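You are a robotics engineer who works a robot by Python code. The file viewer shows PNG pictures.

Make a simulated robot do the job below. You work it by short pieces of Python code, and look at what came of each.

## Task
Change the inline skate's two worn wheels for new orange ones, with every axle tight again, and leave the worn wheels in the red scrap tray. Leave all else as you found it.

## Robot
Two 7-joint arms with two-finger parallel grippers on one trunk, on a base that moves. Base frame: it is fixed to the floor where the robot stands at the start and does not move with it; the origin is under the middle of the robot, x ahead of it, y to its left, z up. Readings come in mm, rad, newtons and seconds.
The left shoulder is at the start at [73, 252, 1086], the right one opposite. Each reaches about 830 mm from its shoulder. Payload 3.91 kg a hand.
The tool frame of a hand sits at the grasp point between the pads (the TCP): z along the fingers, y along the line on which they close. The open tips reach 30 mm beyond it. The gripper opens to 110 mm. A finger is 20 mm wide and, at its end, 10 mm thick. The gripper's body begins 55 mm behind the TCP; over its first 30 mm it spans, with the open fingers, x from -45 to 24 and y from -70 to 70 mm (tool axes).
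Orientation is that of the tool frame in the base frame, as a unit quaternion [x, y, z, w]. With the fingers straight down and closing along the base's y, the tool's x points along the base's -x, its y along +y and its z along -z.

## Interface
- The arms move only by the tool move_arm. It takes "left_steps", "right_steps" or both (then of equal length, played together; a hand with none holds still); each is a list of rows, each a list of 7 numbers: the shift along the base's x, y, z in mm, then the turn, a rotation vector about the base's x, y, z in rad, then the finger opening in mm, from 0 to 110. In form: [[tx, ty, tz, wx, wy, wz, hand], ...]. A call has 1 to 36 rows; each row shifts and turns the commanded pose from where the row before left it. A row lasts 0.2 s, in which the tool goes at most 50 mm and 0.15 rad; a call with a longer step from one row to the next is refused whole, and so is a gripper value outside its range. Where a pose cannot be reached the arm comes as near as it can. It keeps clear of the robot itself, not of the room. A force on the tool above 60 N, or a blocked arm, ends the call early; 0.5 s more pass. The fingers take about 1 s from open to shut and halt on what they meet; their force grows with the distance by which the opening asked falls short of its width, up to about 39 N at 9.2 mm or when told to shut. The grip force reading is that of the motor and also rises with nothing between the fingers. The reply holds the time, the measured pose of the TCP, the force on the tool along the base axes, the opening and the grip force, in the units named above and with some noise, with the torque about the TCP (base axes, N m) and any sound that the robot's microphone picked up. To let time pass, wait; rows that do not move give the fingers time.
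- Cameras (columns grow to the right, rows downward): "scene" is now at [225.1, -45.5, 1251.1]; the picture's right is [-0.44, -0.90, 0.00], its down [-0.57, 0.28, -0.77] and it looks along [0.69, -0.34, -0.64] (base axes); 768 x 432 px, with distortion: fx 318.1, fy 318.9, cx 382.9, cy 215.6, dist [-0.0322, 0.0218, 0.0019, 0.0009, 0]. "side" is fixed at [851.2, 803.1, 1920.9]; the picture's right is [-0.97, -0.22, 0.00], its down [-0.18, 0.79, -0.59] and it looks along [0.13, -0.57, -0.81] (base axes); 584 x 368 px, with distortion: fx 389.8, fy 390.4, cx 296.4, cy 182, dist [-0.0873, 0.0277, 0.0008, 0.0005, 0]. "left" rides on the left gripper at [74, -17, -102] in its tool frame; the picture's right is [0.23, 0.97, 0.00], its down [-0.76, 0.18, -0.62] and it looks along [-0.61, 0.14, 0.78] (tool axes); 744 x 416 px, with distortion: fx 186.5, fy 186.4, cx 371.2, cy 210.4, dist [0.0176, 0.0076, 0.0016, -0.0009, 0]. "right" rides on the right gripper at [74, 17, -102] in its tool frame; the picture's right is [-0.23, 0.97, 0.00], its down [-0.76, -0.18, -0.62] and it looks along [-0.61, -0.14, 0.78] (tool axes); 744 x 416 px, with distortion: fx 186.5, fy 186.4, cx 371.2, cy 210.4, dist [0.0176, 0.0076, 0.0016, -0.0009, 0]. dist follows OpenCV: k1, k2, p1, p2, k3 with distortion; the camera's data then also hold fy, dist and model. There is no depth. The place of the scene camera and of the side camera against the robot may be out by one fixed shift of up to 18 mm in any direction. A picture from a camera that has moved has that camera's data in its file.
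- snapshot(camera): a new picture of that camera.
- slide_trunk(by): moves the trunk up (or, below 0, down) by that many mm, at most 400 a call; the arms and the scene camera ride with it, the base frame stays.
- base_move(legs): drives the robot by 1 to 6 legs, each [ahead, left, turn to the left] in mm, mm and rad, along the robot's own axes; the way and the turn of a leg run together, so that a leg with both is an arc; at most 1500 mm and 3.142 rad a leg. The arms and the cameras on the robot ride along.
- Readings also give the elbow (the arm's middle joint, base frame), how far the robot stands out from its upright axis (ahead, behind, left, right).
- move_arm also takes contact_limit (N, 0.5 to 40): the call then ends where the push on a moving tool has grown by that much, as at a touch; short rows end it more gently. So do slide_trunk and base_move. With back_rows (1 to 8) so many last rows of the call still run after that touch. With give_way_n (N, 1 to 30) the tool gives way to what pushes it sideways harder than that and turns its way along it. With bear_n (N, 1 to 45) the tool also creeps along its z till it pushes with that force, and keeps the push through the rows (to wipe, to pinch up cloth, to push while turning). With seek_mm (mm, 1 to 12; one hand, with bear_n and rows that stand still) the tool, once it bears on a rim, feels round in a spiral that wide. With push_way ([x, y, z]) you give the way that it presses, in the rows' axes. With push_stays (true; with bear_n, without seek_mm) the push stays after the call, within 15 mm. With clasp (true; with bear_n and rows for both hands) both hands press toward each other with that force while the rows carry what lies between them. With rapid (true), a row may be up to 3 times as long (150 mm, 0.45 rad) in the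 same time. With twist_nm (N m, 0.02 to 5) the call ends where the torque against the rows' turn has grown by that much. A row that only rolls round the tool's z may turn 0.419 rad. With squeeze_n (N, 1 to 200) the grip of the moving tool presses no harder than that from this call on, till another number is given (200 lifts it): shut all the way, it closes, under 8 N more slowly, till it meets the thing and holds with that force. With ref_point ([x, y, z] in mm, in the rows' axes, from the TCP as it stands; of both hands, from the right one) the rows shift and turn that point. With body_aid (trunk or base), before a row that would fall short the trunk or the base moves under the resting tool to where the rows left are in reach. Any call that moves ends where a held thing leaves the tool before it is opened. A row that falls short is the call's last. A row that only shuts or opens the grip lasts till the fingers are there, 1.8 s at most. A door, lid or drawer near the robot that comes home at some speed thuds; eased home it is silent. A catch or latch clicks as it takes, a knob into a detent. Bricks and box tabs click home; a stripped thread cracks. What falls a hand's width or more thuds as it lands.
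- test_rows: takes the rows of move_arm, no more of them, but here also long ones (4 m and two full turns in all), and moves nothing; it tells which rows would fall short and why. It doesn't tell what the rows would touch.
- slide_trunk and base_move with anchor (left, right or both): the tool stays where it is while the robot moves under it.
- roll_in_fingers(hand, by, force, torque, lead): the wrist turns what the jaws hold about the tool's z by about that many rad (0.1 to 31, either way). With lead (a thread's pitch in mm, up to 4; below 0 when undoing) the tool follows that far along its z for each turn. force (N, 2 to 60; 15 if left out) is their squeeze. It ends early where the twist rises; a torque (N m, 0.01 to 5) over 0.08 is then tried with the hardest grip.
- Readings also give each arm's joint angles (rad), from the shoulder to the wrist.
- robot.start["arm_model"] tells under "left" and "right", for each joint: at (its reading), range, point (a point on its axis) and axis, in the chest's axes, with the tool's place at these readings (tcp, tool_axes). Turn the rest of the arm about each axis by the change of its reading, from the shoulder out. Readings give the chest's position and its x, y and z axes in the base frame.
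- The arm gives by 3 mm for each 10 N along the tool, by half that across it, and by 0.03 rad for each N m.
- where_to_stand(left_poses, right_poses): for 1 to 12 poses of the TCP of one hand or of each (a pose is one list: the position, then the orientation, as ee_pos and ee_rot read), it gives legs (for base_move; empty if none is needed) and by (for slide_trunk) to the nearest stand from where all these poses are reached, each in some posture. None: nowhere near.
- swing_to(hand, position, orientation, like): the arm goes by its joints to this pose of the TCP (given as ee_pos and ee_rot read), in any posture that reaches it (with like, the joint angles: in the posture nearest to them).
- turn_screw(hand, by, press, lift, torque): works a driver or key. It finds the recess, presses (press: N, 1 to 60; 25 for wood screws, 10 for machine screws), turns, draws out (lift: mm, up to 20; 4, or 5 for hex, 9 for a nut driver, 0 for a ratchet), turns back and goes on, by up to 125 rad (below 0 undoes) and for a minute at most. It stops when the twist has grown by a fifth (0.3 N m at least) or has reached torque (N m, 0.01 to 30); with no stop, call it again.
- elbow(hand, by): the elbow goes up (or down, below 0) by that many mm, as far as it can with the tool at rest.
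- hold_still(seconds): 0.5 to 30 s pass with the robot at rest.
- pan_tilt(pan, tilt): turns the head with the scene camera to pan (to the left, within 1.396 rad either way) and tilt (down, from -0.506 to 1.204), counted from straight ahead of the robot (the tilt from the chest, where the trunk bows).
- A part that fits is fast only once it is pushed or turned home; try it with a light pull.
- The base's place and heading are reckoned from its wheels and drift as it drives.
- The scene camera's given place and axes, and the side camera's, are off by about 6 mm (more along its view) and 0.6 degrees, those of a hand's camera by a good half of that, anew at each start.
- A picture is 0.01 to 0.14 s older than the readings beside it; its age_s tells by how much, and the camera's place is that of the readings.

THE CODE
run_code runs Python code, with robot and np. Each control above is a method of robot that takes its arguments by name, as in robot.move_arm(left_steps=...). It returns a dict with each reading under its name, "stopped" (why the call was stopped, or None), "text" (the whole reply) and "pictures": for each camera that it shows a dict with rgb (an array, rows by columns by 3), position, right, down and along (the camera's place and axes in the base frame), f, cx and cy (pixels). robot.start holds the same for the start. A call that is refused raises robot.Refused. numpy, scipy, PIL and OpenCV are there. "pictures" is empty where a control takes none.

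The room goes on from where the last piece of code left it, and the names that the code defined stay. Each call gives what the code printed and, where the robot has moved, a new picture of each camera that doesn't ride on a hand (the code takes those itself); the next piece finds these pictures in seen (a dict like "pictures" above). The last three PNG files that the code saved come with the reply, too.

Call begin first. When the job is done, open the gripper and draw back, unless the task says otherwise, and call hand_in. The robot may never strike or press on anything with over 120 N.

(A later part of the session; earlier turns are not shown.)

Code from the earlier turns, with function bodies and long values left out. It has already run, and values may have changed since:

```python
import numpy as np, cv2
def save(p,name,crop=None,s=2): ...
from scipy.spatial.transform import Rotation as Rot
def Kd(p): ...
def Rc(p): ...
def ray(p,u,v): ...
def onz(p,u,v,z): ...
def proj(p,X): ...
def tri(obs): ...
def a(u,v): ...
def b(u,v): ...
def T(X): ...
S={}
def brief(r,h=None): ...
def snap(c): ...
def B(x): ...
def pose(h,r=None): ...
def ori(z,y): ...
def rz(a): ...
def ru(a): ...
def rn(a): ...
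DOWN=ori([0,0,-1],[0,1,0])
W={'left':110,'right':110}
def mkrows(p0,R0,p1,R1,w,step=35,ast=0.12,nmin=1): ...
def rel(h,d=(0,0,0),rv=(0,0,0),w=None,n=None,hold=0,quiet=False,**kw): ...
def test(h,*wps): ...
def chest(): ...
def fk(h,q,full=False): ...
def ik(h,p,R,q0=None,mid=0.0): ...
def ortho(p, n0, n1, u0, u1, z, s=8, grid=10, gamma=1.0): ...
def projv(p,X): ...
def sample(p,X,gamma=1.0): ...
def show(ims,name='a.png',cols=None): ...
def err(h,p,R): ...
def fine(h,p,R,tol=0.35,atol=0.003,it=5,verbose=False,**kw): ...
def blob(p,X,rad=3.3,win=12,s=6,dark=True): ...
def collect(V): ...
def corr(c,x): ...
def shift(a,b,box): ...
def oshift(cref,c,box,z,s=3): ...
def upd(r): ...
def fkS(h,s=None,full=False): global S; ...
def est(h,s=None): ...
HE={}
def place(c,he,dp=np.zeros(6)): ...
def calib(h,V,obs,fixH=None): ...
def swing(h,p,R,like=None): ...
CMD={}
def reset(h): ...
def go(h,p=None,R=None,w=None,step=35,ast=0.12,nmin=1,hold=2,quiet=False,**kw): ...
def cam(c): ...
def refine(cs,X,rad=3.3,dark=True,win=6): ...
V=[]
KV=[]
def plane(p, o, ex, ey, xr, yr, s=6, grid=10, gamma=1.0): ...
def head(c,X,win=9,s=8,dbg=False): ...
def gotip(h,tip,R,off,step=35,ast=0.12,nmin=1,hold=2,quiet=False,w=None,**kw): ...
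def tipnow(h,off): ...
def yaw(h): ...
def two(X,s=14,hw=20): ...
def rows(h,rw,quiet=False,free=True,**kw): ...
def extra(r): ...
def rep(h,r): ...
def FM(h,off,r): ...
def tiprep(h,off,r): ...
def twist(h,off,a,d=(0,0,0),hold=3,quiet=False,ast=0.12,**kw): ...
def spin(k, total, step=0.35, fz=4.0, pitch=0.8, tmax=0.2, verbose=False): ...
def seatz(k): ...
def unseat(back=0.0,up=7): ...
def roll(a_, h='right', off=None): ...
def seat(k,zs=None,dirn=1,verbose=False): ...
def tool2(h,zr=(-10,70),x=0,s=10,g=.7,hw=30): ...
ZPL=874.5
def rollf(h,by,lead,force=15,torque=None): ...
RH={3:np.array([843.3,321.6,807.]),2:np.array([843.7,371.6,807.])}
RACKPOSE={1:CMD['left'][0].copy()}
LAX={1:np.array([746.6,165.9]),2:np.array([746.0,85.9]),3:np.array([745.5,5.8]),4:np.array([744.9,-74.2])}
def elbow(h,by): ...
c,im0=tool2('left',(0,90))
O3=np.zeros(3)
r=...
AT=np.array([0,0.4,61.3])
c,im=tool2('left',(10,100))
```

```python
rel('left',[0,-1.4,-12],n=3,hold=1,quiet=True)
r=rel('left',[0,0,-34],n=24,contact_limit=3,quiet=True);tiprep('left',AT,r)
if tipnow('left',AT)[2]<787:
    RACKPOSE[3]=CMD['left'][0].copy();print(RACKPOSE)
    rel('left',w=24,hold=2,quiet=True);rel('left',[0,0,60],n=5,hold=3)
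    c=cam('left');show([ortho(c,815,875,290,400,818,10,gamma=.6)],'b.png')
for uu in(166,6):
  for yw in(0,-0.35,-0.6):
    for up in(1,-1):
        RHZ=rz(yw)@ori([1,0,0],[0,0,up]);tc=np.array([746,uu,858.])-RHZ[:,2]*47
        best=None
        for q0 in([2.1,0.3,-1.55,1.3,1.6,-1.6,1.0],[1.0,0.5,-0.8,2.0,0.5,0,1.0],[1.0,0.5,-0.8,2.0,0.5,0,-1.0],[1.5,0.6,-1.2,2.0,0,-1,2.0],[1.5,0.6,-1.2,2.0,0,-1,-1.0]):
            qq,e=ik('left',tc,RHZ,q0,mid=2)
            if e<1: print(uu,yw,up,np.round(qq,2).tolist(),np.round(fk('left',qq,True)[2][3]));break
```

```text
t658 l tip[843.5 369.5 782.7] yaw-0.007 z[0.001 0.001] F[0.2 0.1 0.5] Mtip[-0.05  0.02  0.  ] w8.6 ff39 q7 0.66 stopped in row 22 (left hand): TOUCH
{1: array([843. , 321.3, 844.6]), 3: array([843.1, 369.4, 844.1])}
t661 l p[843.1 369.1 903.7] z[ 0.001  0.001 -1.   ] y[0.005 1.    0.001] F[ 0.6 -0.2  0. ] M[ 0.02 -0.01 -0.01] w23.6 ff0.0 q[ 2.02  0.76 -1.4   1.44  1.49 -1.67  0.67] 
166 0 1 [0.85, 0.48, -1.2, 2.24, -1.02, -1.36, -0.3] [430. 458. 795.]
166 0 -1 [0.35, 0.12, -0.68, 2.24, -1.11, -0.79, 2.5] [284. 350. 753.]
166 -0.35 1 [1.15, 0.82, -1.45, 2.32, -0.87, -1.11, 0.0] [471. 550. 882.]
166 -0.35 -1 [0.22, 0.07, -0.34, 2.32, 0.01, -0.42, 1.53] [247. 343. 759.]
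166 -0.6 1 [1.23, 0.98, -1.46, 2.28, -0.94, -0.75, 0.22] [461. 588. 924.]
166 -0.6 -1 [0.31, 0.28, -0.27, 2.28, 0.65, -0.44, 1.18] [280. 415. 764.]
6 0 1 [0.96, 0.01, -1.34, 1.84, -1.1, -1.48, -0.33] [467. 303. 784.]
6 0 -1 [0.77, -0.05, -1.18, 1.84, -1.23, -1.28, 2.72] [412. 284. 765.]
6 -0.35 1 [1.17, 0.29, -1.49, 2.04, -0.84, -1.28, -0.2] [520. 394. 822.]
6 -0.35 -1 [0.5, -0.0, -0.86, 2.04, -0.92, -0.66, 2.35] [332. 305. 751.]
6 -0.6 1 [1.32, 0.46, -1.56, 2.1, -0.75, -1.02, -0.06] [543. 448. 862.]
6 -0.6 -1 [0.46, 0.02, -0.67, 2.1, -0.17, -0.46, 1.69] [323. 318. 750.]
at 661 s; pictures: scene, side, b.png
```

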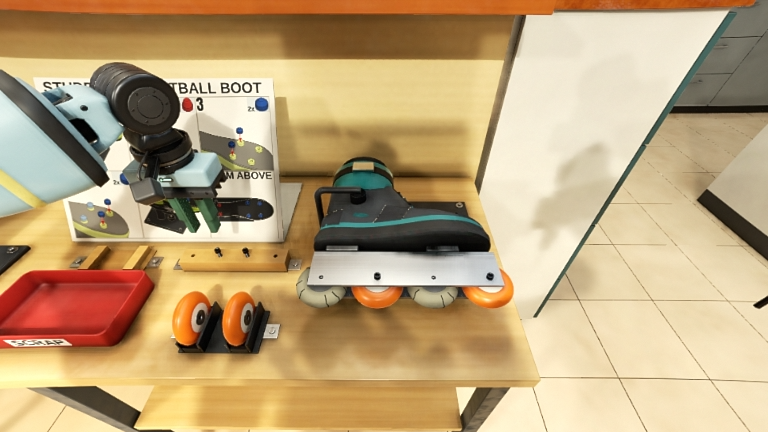

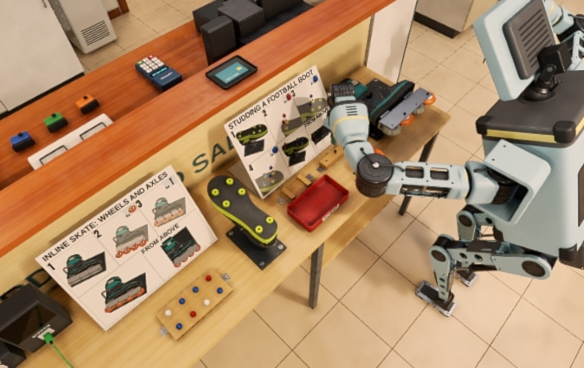

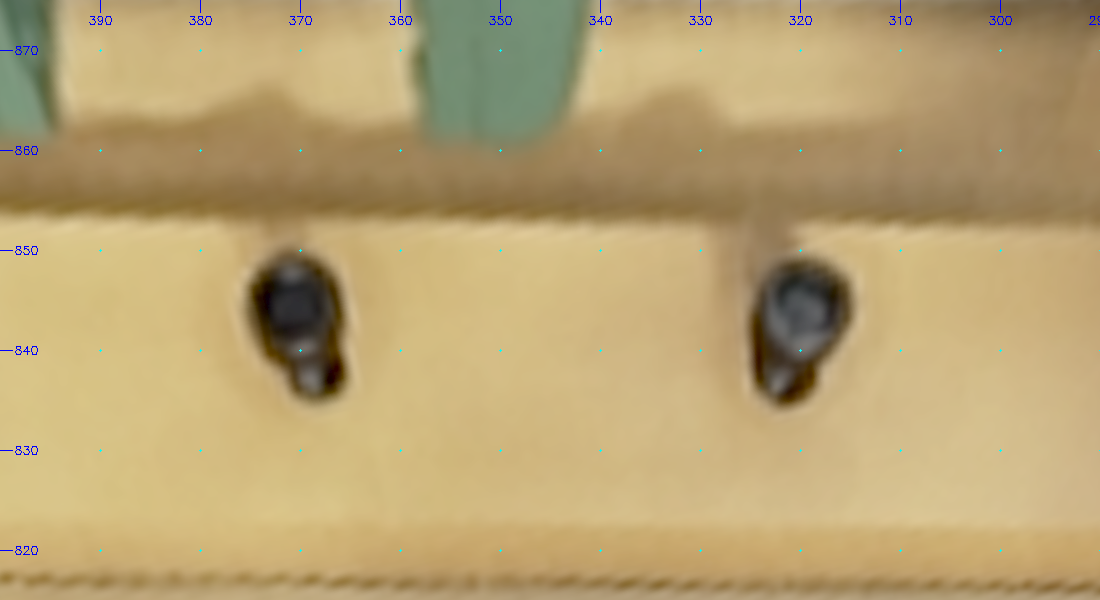

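```python
HZ=ori([1,0,0],[0,0,-1]);HZ2=ori([1,0,0],[0,0,1])
def half(Ra,Rb,f=.5): return Rot.from_rotvec(f*Rot.from_matrix(Rb@Ra.T).as_rotvec()).as_matrix()@Ra
go('left',[770,330,990],DOWN,w=46,quiet=True)
for H_ in(HZ,HZ2):
    test('left',([720,250,980],half(DOWN,H_)),([660,166,950],H_),([635,166,858],H_),([701,166,858],H_))
    test('left',([720,250,980],half(DOWN,H_)),([660,166,950],H_),([660,6,950],H_),([635,6,858],H_),([701,6,858],H_))
```

```text
8 left hand would fall short: row 4, 5, 6, 7, 8 (row 4: joint 4 at its end (1 is at the shoulder); short by 27.0 mm and 0.262 rad; another posture of the arm reaches the last pose; with body_aid the robot looks for a place from which the rows are in reach)
10 left hand would fall short: row 4, 5, 6, 7, 8, 9, 10 (row 4: joint 4 at its end (1 is at the shoulder); short by 27.0 mm and 0.262 rad; another posture of the arm reaches the last pose; with body_aid the robot looks for a place from which the rows are in reach)
8 left hand would fall short: row 6, 7, 8 (row 6: joint 4, 6 at its end (1 is at the shoulder); short by 30.0 mm and 0.279 rad; another posture of the arm reaches the last pose; with body_aid the robot looks for a place from which the rows are in reach)
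10 left hand would fall short: row 6, 7, 8, 9, 10 (row 6: joint 4, 6 at its end (1 is at the shoulder); short by 30.0 mm and 0.279 rad; another posture of the arm reaches the last pose; with body_aid the robot looks for a place from which the rows are in reach)
at 662 s; pictures: scene, side
```

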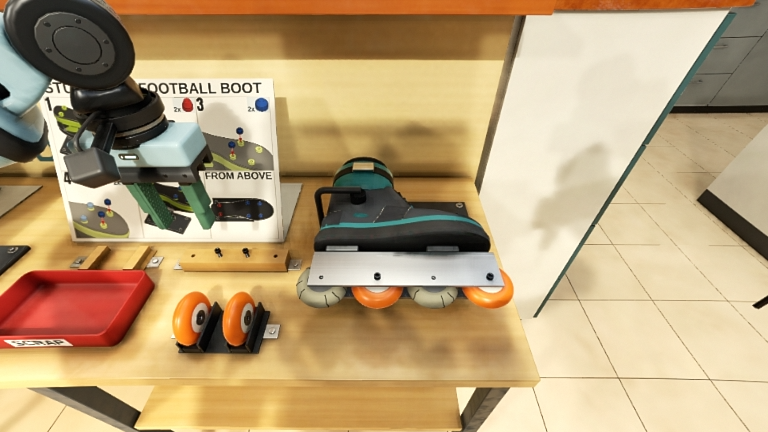

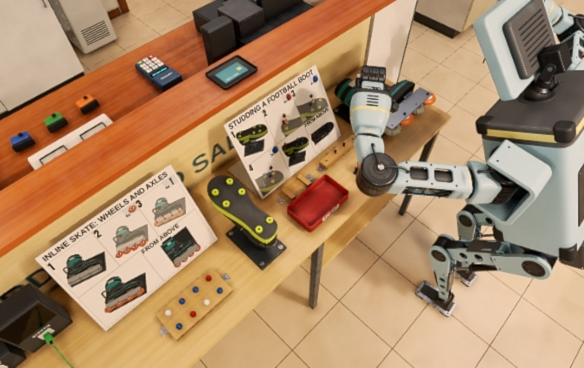

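```python
r=upd(robot.base_move(legs=[[-85,0,0]]));upd(robot.hold_still(seconds=2));print(extra(r),T([*S['robot x, y, heading'][:2],0]),S['robot x, y, heading'])
reset('left');reset('right');print(est('left')[0],est('right')[0])
for H_ in(HZ,HZ2):
    test('left',([700,250,980],half(DOWN,H_)),([660,166,930],H_),([635,166,858],H_),([701,166,858],H_))
    test('left',([700,250,980],half(DOWN,H_)),([660,166,930],H_),([660,6,930],H_),([635,6,858],H_),([701,6,858],H_))
test('left',([746,6,960],DOWN),([746,6,906],DOWN))
test('left',([746,6,960],DOWN),([800,6,950],DOWN))
```

```text
[166.   78.1   0. ] [182.2, -21.7, -0.564]
[684.6 330.9 989.2] [ 571.9 -310.6 1040.8]
8 every row is in reach
10 every row is in reach
8 every row is in reach
10 every row is in reach
5 every row is in reach
5 left hand would fall short: row 5 (row 5: the arm would meet the robot's body; short by 25.0 mm and 0.0 rad; no clear posture reaches the last pose from here; it does with the base 100.0 mm ahead and 0.0 to the left; it does with the tool turned by [-0.279, -0.436, 0.0] rad about the base axes; with body_aid the robot looks for a place from which the rows are in reach)
at 666 s; pictures: scene, side
```

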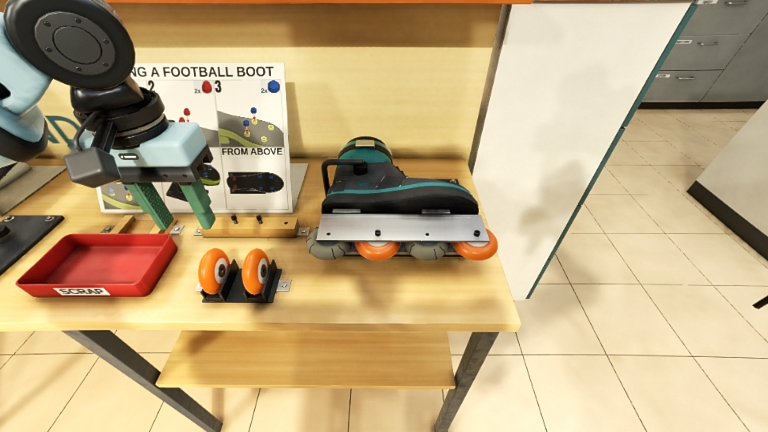

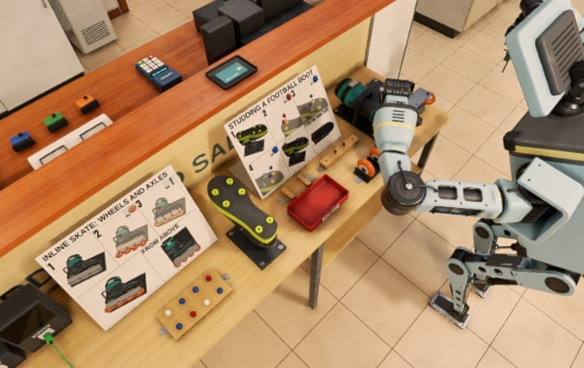

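```python
def lookdown(X,yw,ztcp,h='left',w=None,tilt=None):
    R=rz(yw)@DOWN if tilt is None else rz(yw)@ru(tilt)@DOWN
    p=np.array([X[0],X[1],0.])-R@HE[h][0];p[2]=ztcp
    r=go(h,p,R,w=w,hold=5,quiet=True)
    if r['stopped'] or 'short' in r['text']: rep(h,r)
    return cam(h)
NW=[]
for p,R in [([730,325,930],DOWN),([715,325,930],rz(-1.0)@DOWN),([715,325,930],rz(1.0)@DOWN),([780,335,930],DOWN)]:
    go('left',p,R,w=90,hold=5,quiet=True);NW.append(cam('left'))
go('left',[740,260,960],rz(1.0)@DOWN,w=50,quiet=True)
h1=lookdown(LAX[1],1.3,918)
go('left',[730,160,935],quiet=True)
h3=lookdown(LAX[3],1.3,918)
show([ortho(h1,700,775,120,215,ZPL,10,gamma=.8),ortho(h3,700,775,-40,55,ZPL,10,gamma=.8)])
show([ortho(c,665,775,260,400,835,5,gamma=.7) for c in NW],'b.png',cols=2)
```

```text
at 684 s; pictures: scene, side, a.png, b.png
```

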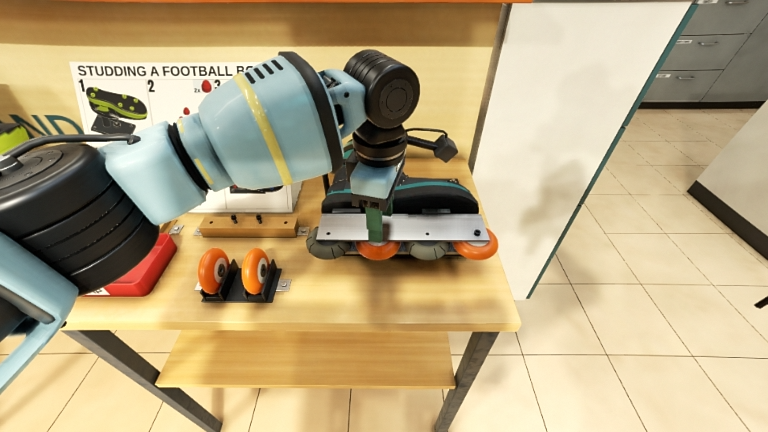

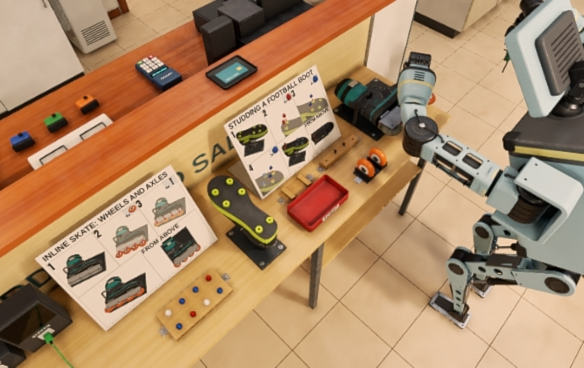

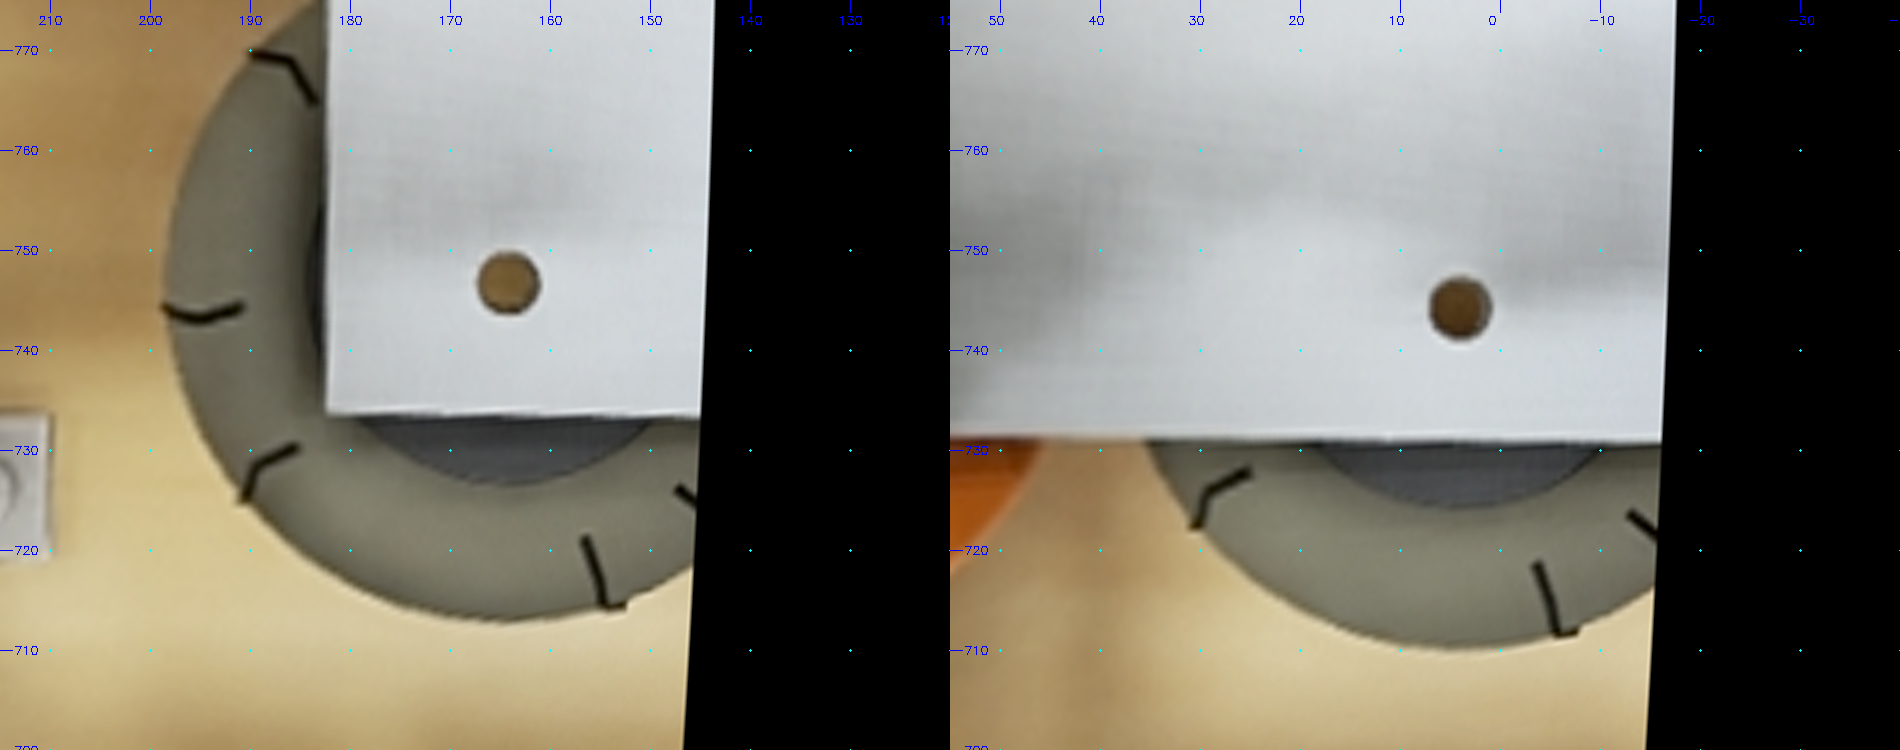

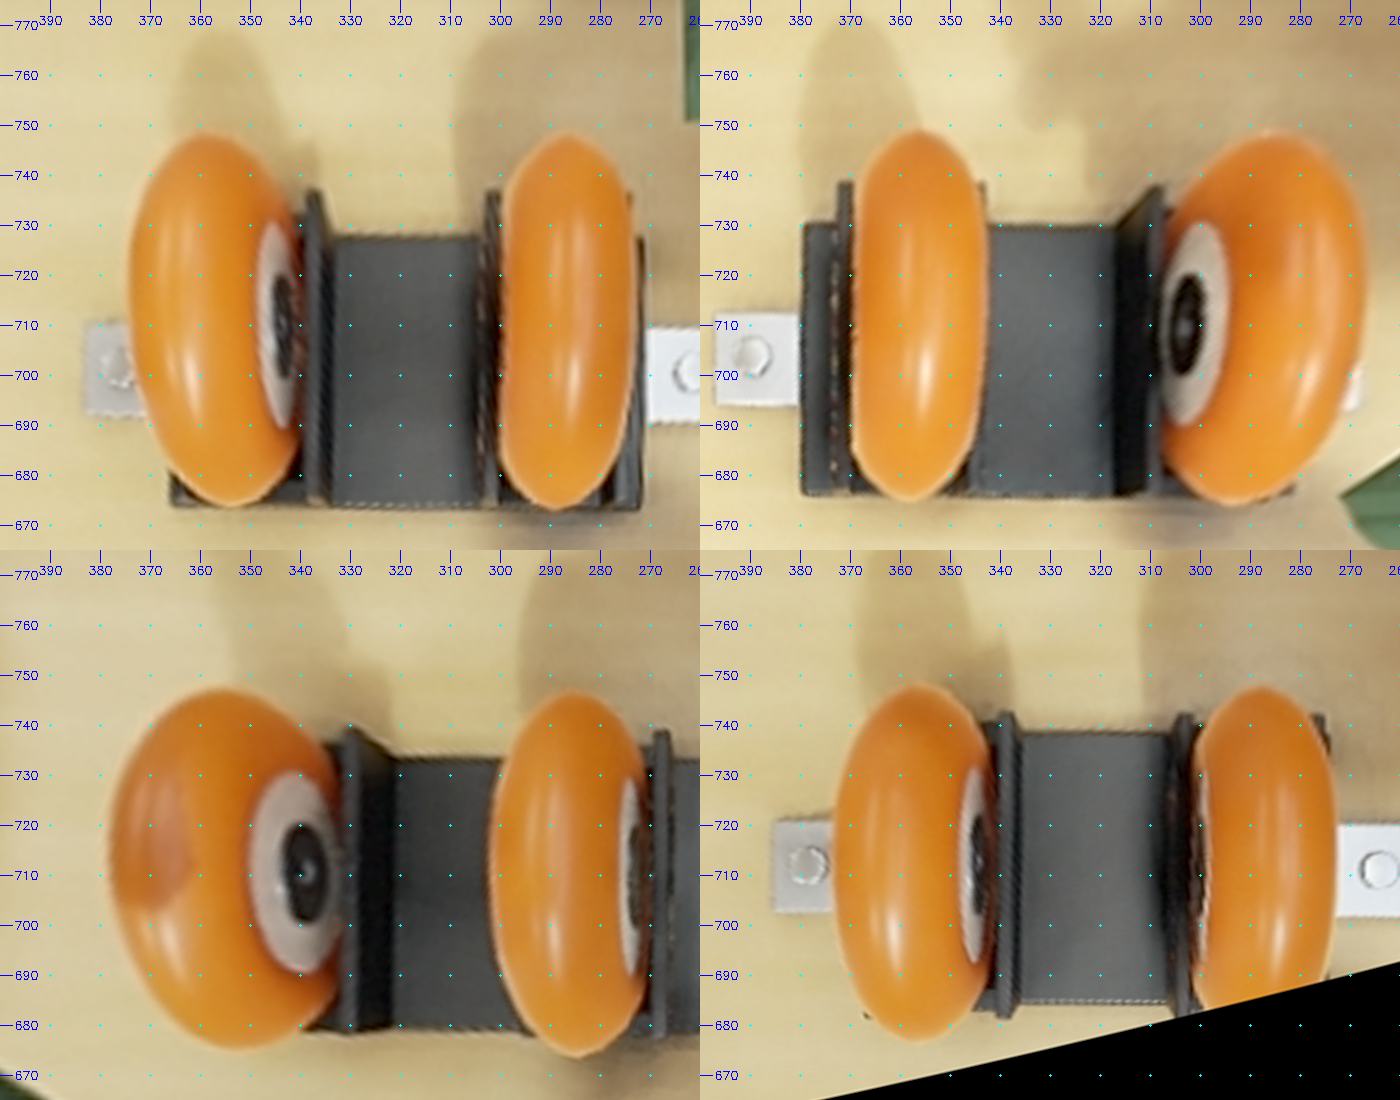

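```python
LAX={1:np.array([746.2,164.2]),2:np.array([745.5,84.1]),3:np.array([744.7,4.1]),4:np.array([744,-75.9])}
HZ=rz(-0.007)@ori([1,0,0],[0,0,-1])
go('left',[700,170,975],DOWN,w=44,quiet=True)
go('left',[690,190,970],half(DOWN,HZ),quiet=True);go('left',[640,164.2,930],HZ)
print(T(S['left_elbow']))
go('left',[640,164.2,858],HZ,step=20);print(T(S['left_elbow']))
go('left',[672,164.2,858],HZ,step=10,contact_limit=4,hold=4)
c=cam('left');p,R=c['est']
show([plane(c,[0,164.2,0],[1,0,0],[0,0,-1],(660,790),(-900,-815),10,gamma=.7)]);save(c,'b.png',(172,20,572,280),3.5)
```

```text
t692 l p[641.8 163.3 929.6] z[ 1.    -0.007  0.002] y[ 0.002  0.001 -1.   ] F[ 0.4  0.1 -0.7] M[ 0.02 -0.03 -0.02] w44.3 ff0.1 q[ 1.13  0.47 -1.23  2.33 -0.78 -1.53  2.75] 
[419.6 457.  832.3]
t693 l p[640.5 165.7 857.7] z[ 1.    -0.008  0.002] y[ 0.002  0.001 -1.   ] F[-0.2  0.7  0.2] M[-0.01  0.03 -0.02] w44.3 ff0.1 q[ 0.86  0.46 -1.13  2.18 -0.98 -1.29  2.84] 
[351.4 454.  796.2]
t695 l p[672.4 164.9 858.5] z[ 1.    -0.008  0.002] y[ 0.002  0.002 -1.   ] F[-0.5 -0.4  0.3] M[ 0.01 -0.03  0.01] w44.3 ff0.0 q[ 0.82  0.39 -0.99  2.1  -0.95 -1.16  2.79]
at 695 s; pictures: scene, side, a.png, b.png
```

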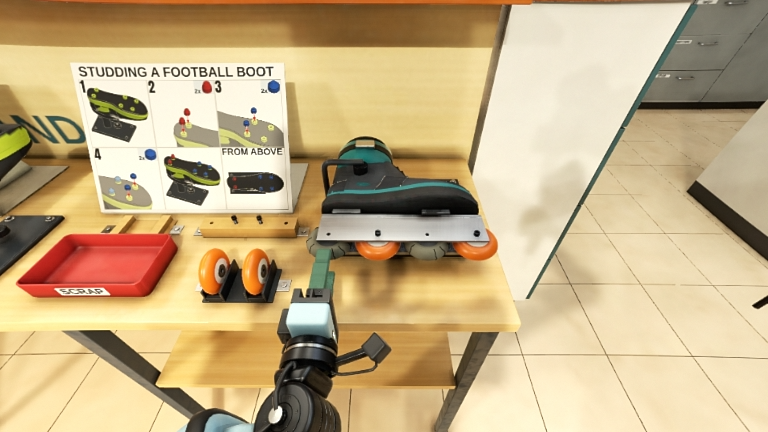

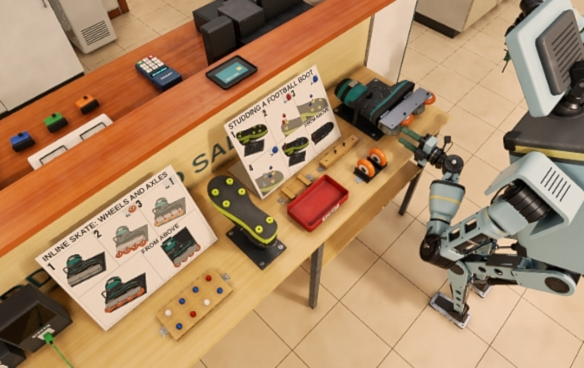

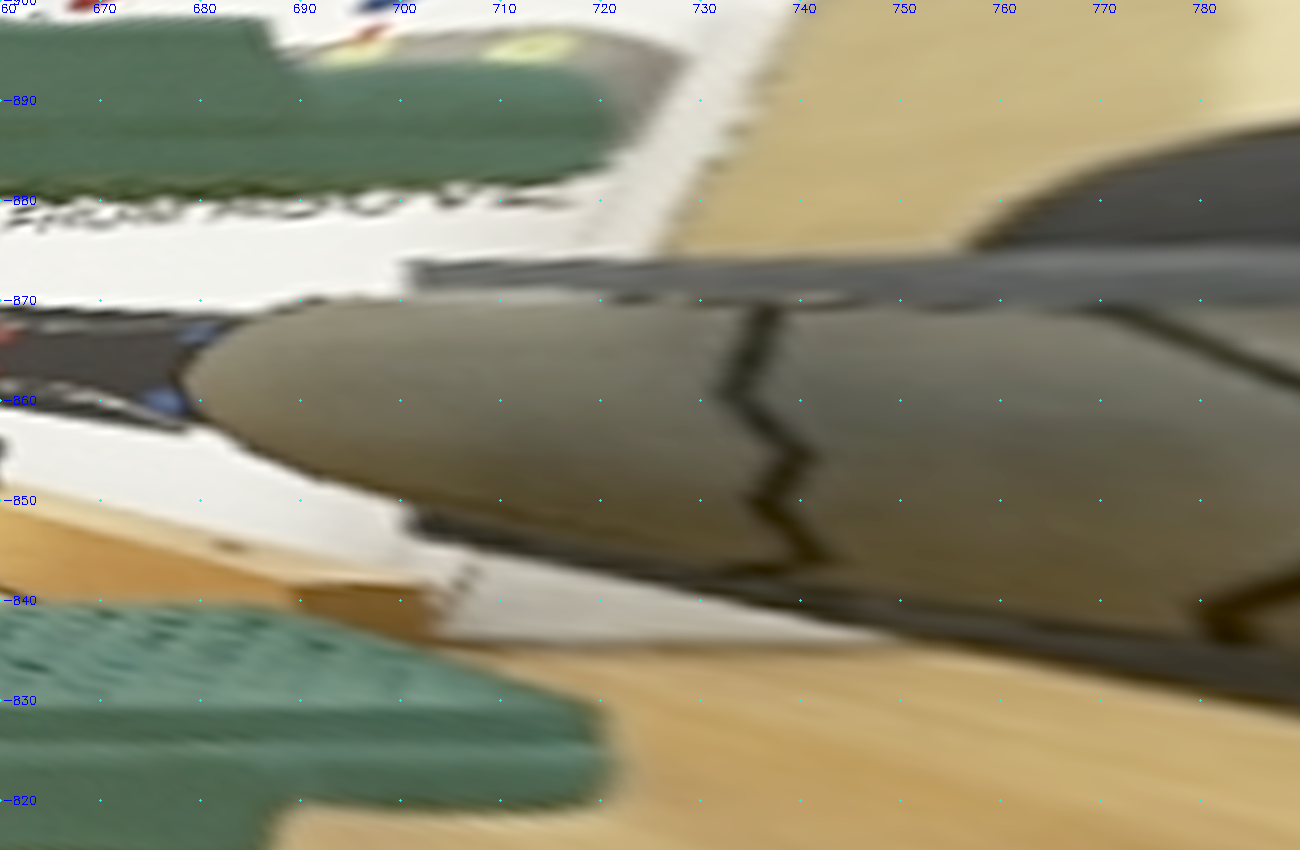

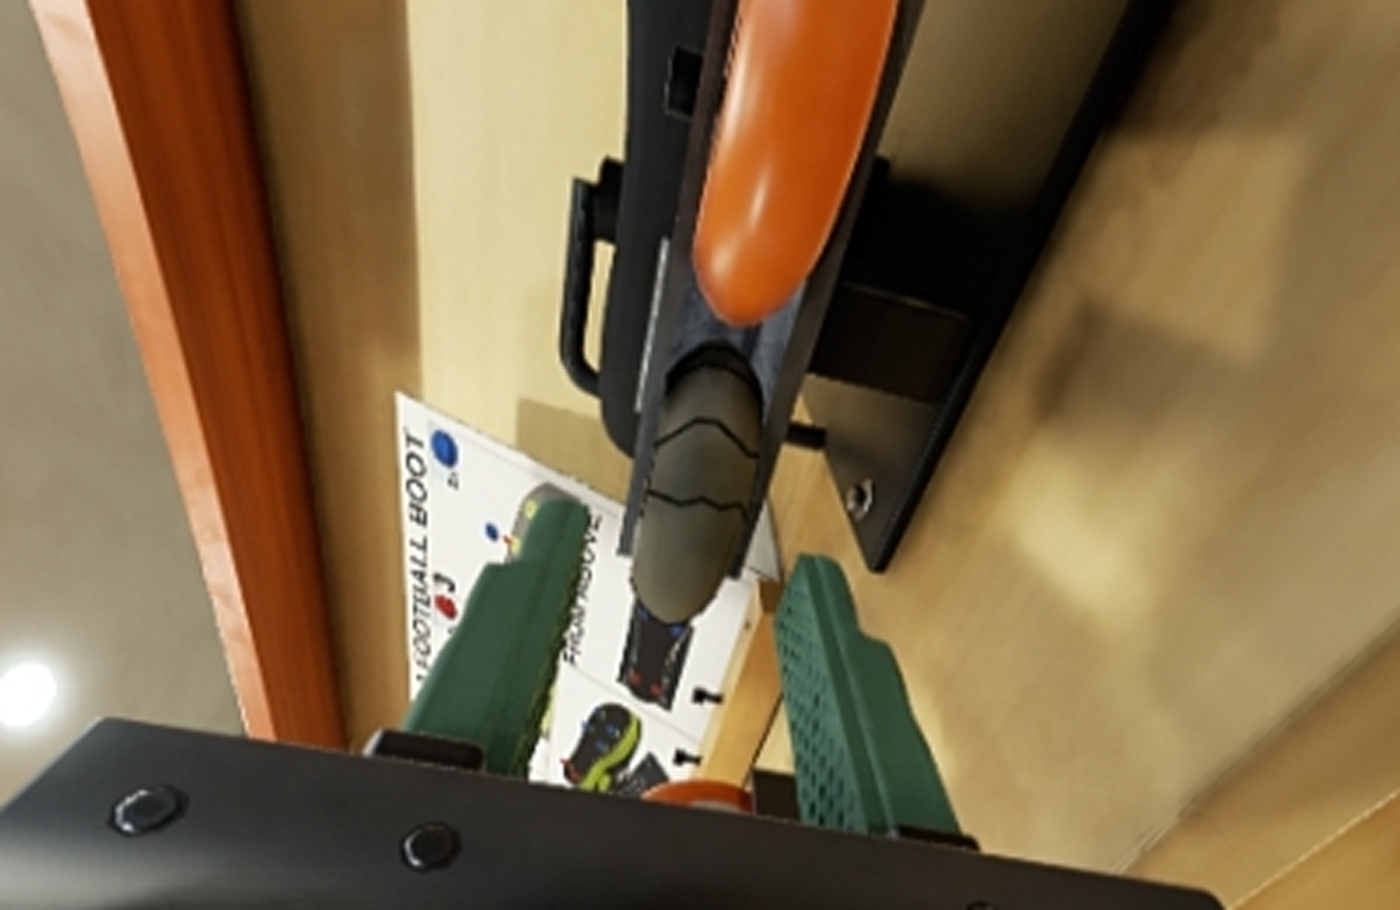

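```python
def front(c,u0,u1,s=10,n=732.7): return plane(c,[n,0,0],[0,-1,0],[0,0,-1],(-u1,-u0),(-885,-830),s,grid=5,gamma=.6)
im0=front(c,100,200)
r=go('left',[700.2,164.2,857.5],HZ,step=3,contact_limit=3,hold=4)
c=cam('left');show([im0,front(c,100,200)],cols=1);save(c,'b.png',(172,20,572,280),3.5)
```

```text
t698 l p[701.8 164.9 855.9] z[ 1.    -0.008  0.002] y[ 0.002  0.001 -1.   ] F[0.  0.4 0.6] M[-0.01 -0.04 -0.02] w44.3 ff0.0 q[ 0.83  0.34 -0.92  2.02 -0.92 -1.07  2.77]
at 698 s; pictures: scene, side, a.png, b.png
```

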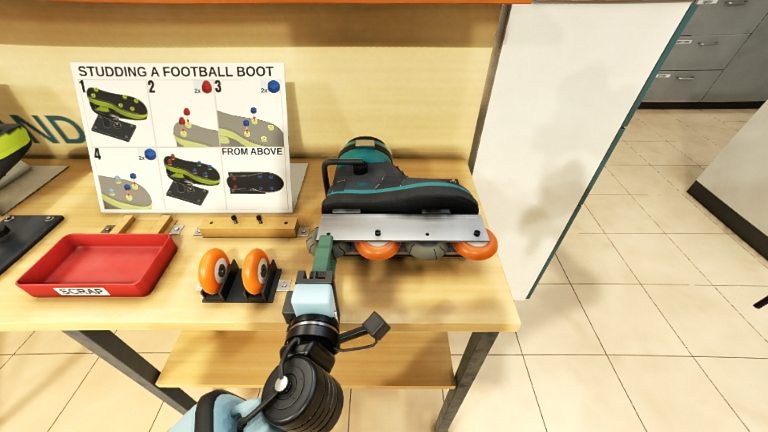

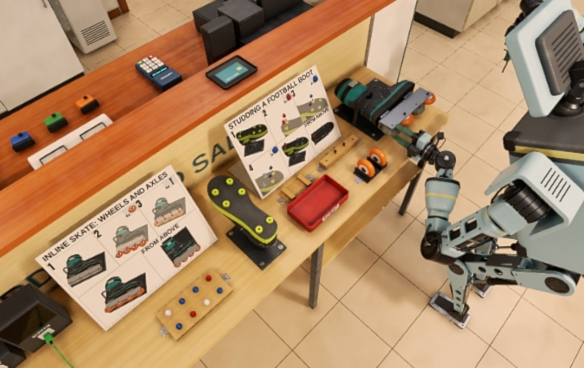

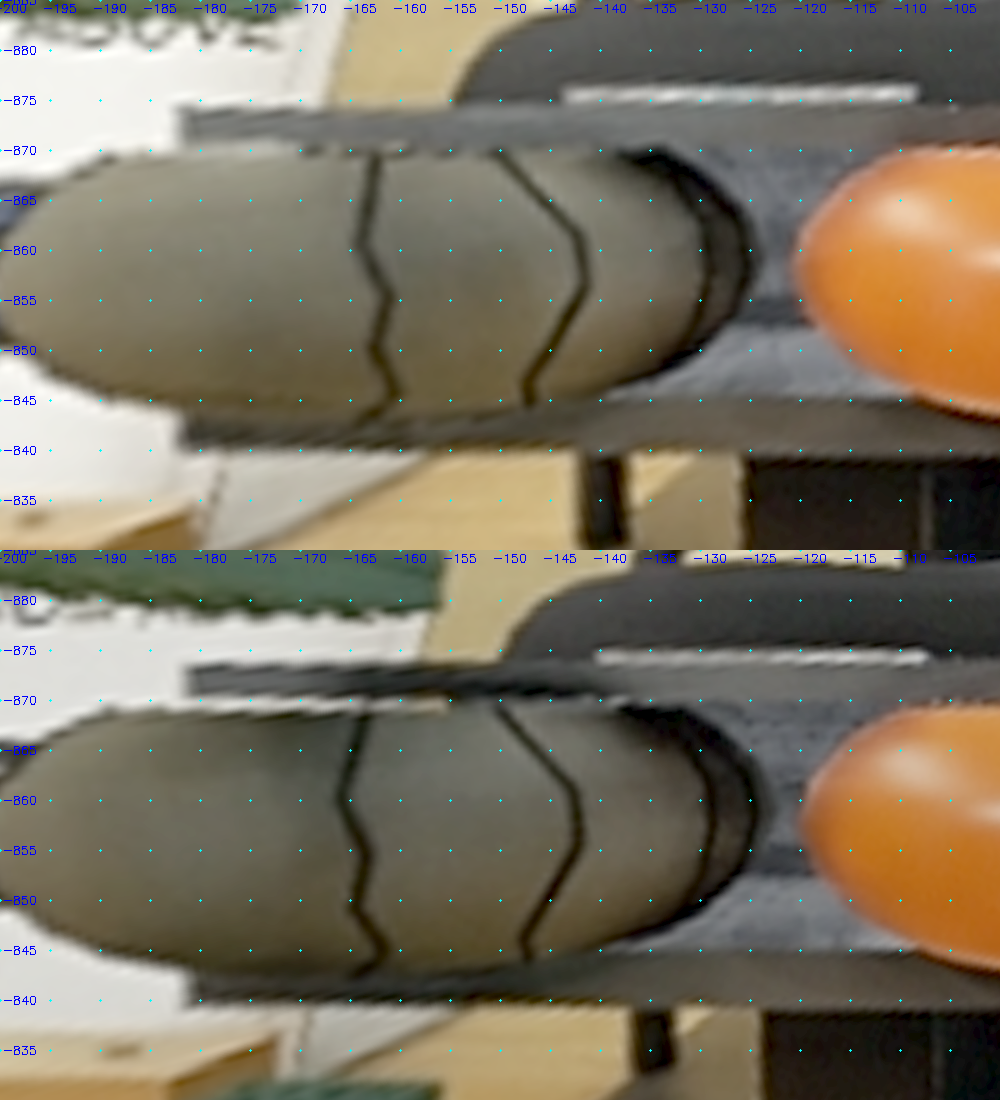

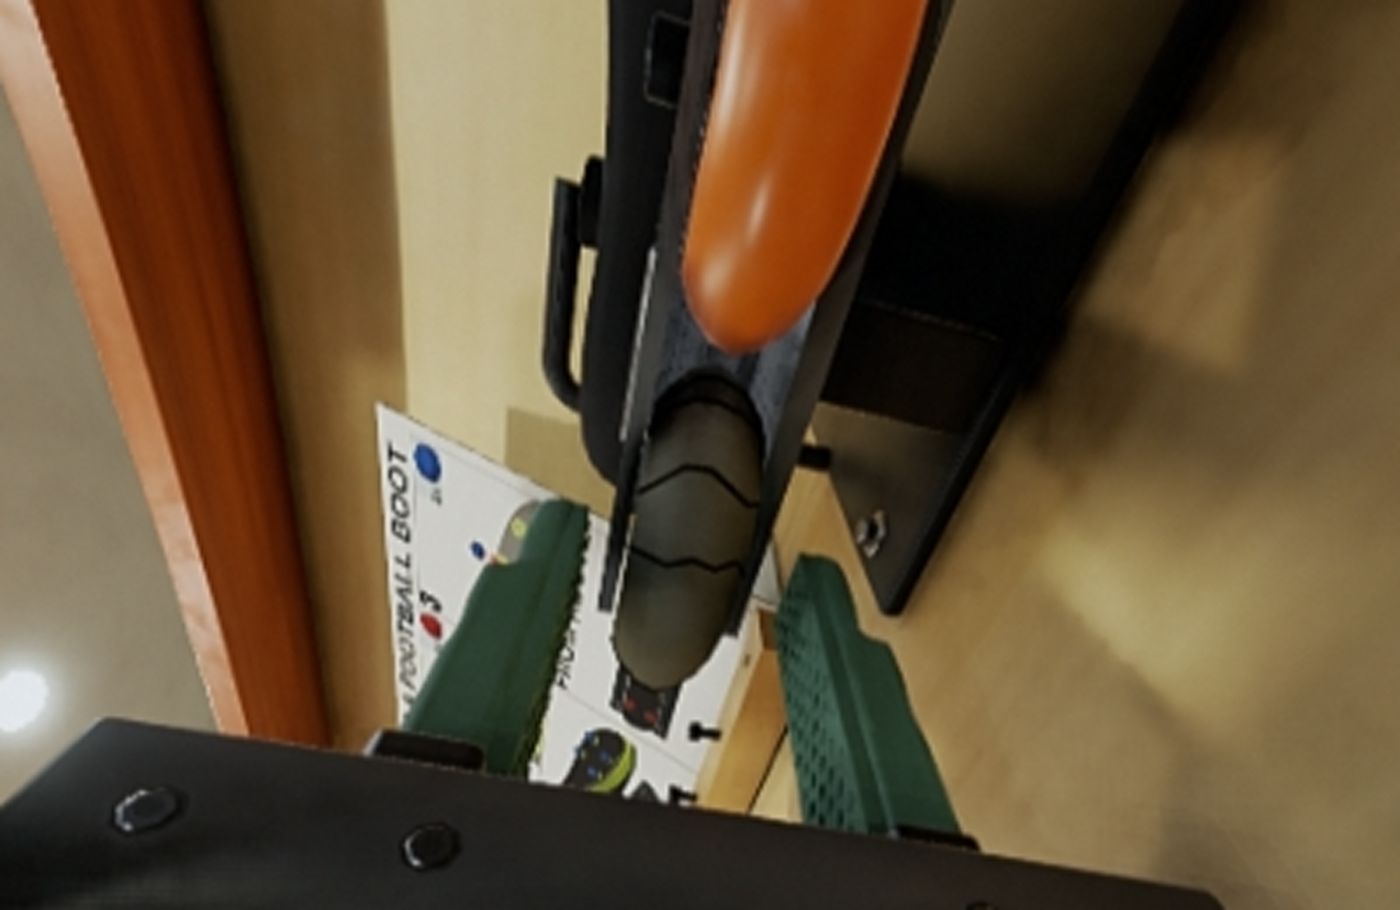

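```python
print(CMD['left'][0])
go('left',[700.0,164.2,857.2],HZ,quiet=True)
r=rel('left',w=0,hold=4,squeeze_n=200)
if 20<r['left_width']<26:
    for i in range(3):
        r=rel('left',[-22,0.15,0],n=8,hold=1,contact_limit=8)
        if r['stopped']: break
c=cam('left');show([front(c,100,200)],cols=1);save(c,'b.png',(172,20,572,280),3.5)
```

```text
[700.5 164.4 857.1]
t700 l p[701.7 163.5 858.2] z[ 1.    -0.009  0.005] y[ 0.005  0.001 -1.   ] F[-0.3 -1.2  2.3] M[ 0.02 -0.06 -0.02] w23.6 ff39.0 q[ 0.83  0.34 -0.92  2.02 -0.92 -1.07  2.76] 
t702 l p[679.5 164.1 857.3] z[ 1.    -0.008  0.009] y[ 0.009  0.002 -1.   ] F[ 1.1 -0.   3.2] M[-0.04 -0.2  -0.02] w23.6 ff39.1 q[ 0.78  0.35 -0.93  2.08 -0.96 -1.09  2.75] 
t705 l p[657.6 165.6 856.7] z[ 1.    -0.006 -0.   ] y[-0.     0.003 -1.   ] F[ 0.6 -0.2 -0.3] M[-0.    0.02  0.  ] w23.6 ff38.8 q[ 0.73  0.36 -0.94  2.14 -0.99 -1.11  2.73] 
t707 l p[635.1 164.9 856.4] z[ 1.    -0.008 -0.   ] y[-0.     0.002 -1.   ] F[-0.2 -0.1 -0.3] M[0.04 0.07 0.  ] w23.6 ff39.1 q[ 0.69  0.37 -0.96  2.19 -1.03 -1.14  2.73]
at 707 s; pictures: scene, side, a.png, b.png
```

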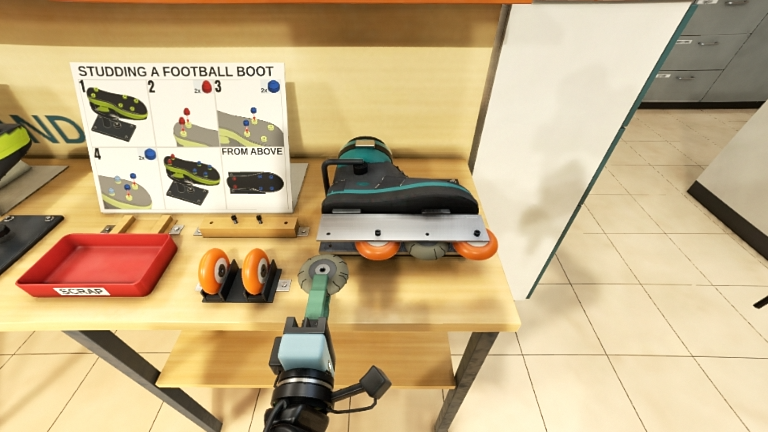

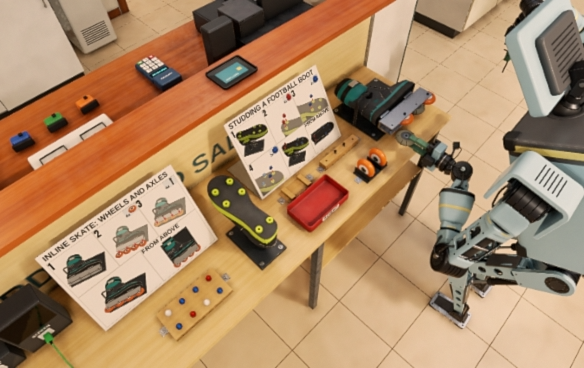

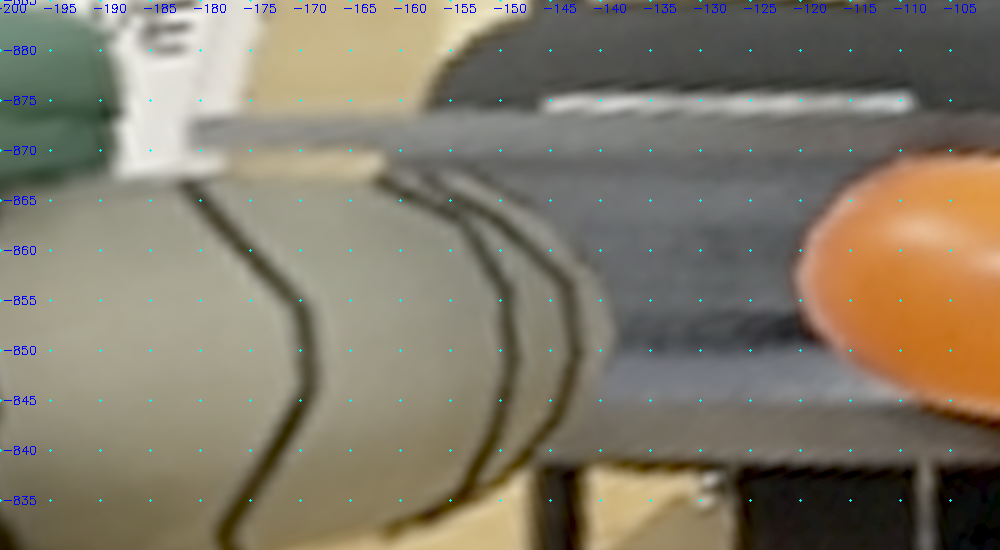

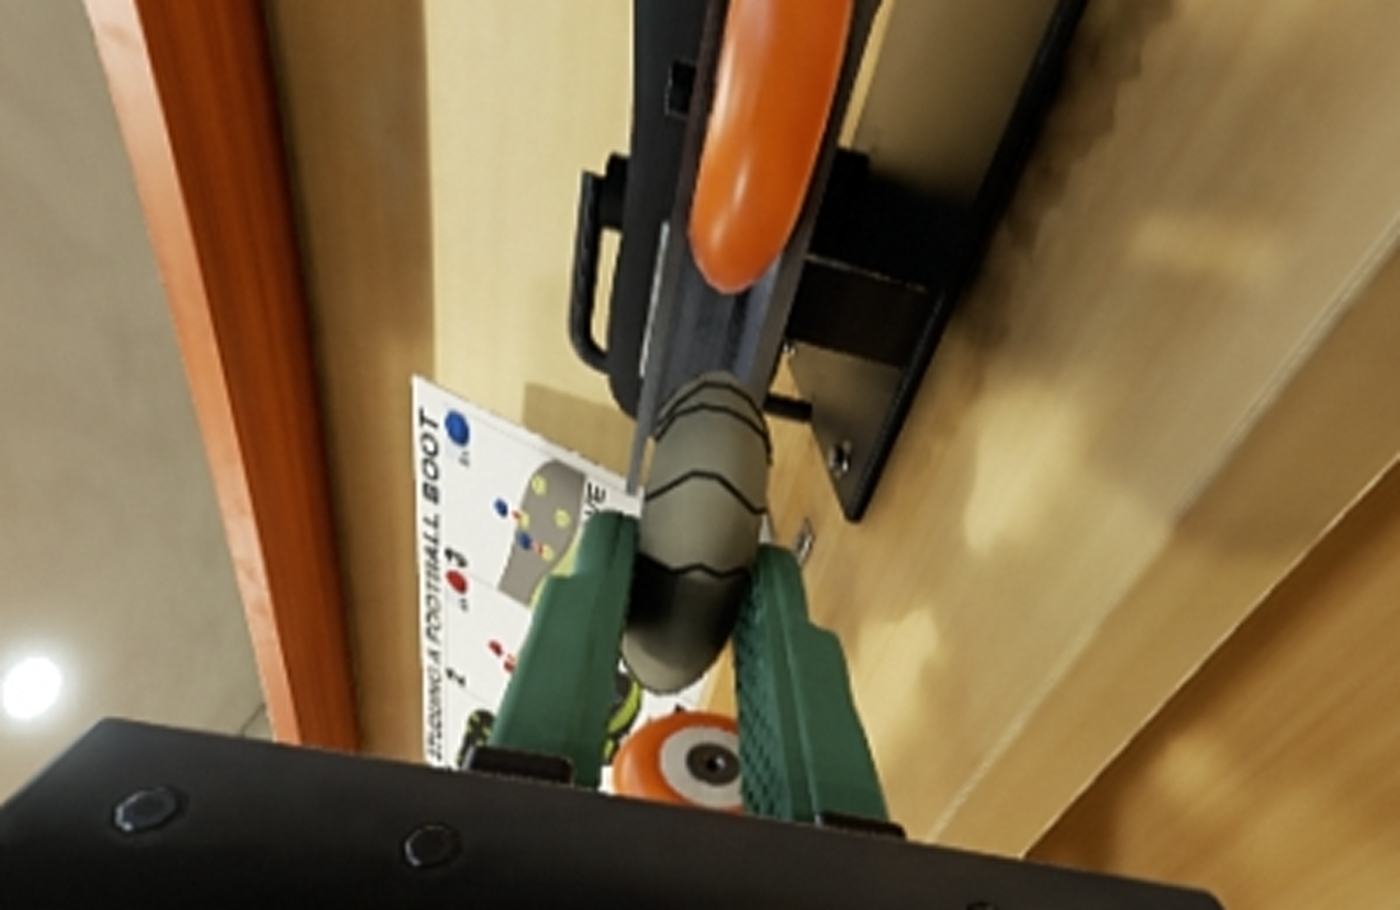

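```python
go('left',[640,175,940],HZ,step=25)
show([ortho(NW[0],660,830,440,700,810,3.5,grid=20,gamma=.7),ortho(V[0],660,830,440,700,810,3.5,grid=20,gamma=.7),ortho(KV[3],660,830,440,700,810,3.5,grid=20,gamma=.7),ortho(cam('scene'),660,830,440,700,815,3.5,grid=20)],cols=2)
RT=ru(0.95)@HZ;print(RT[:,2])
test('left',([690,400,960],ru(0.5)@HZ),([715,610,940],RT),([715,610,855],RT))
```

```text
t708 l p[641.2 175.3 938.6] z[ 1.    -0.007 -0.001] y[-0.001  0.002 -1.   ] F[ 0.8 -0.2 -2. ] M[ 0.    0.05 -0.01] w23.6 ff39.2 q[ 0.81  0.34 -0.9   2.37 -0.82 -1.28  2.48] 
[ 0.6 -0.  -0.8]
7 every row is in reach
at 708 s; pictures: scene, side, a.png
```

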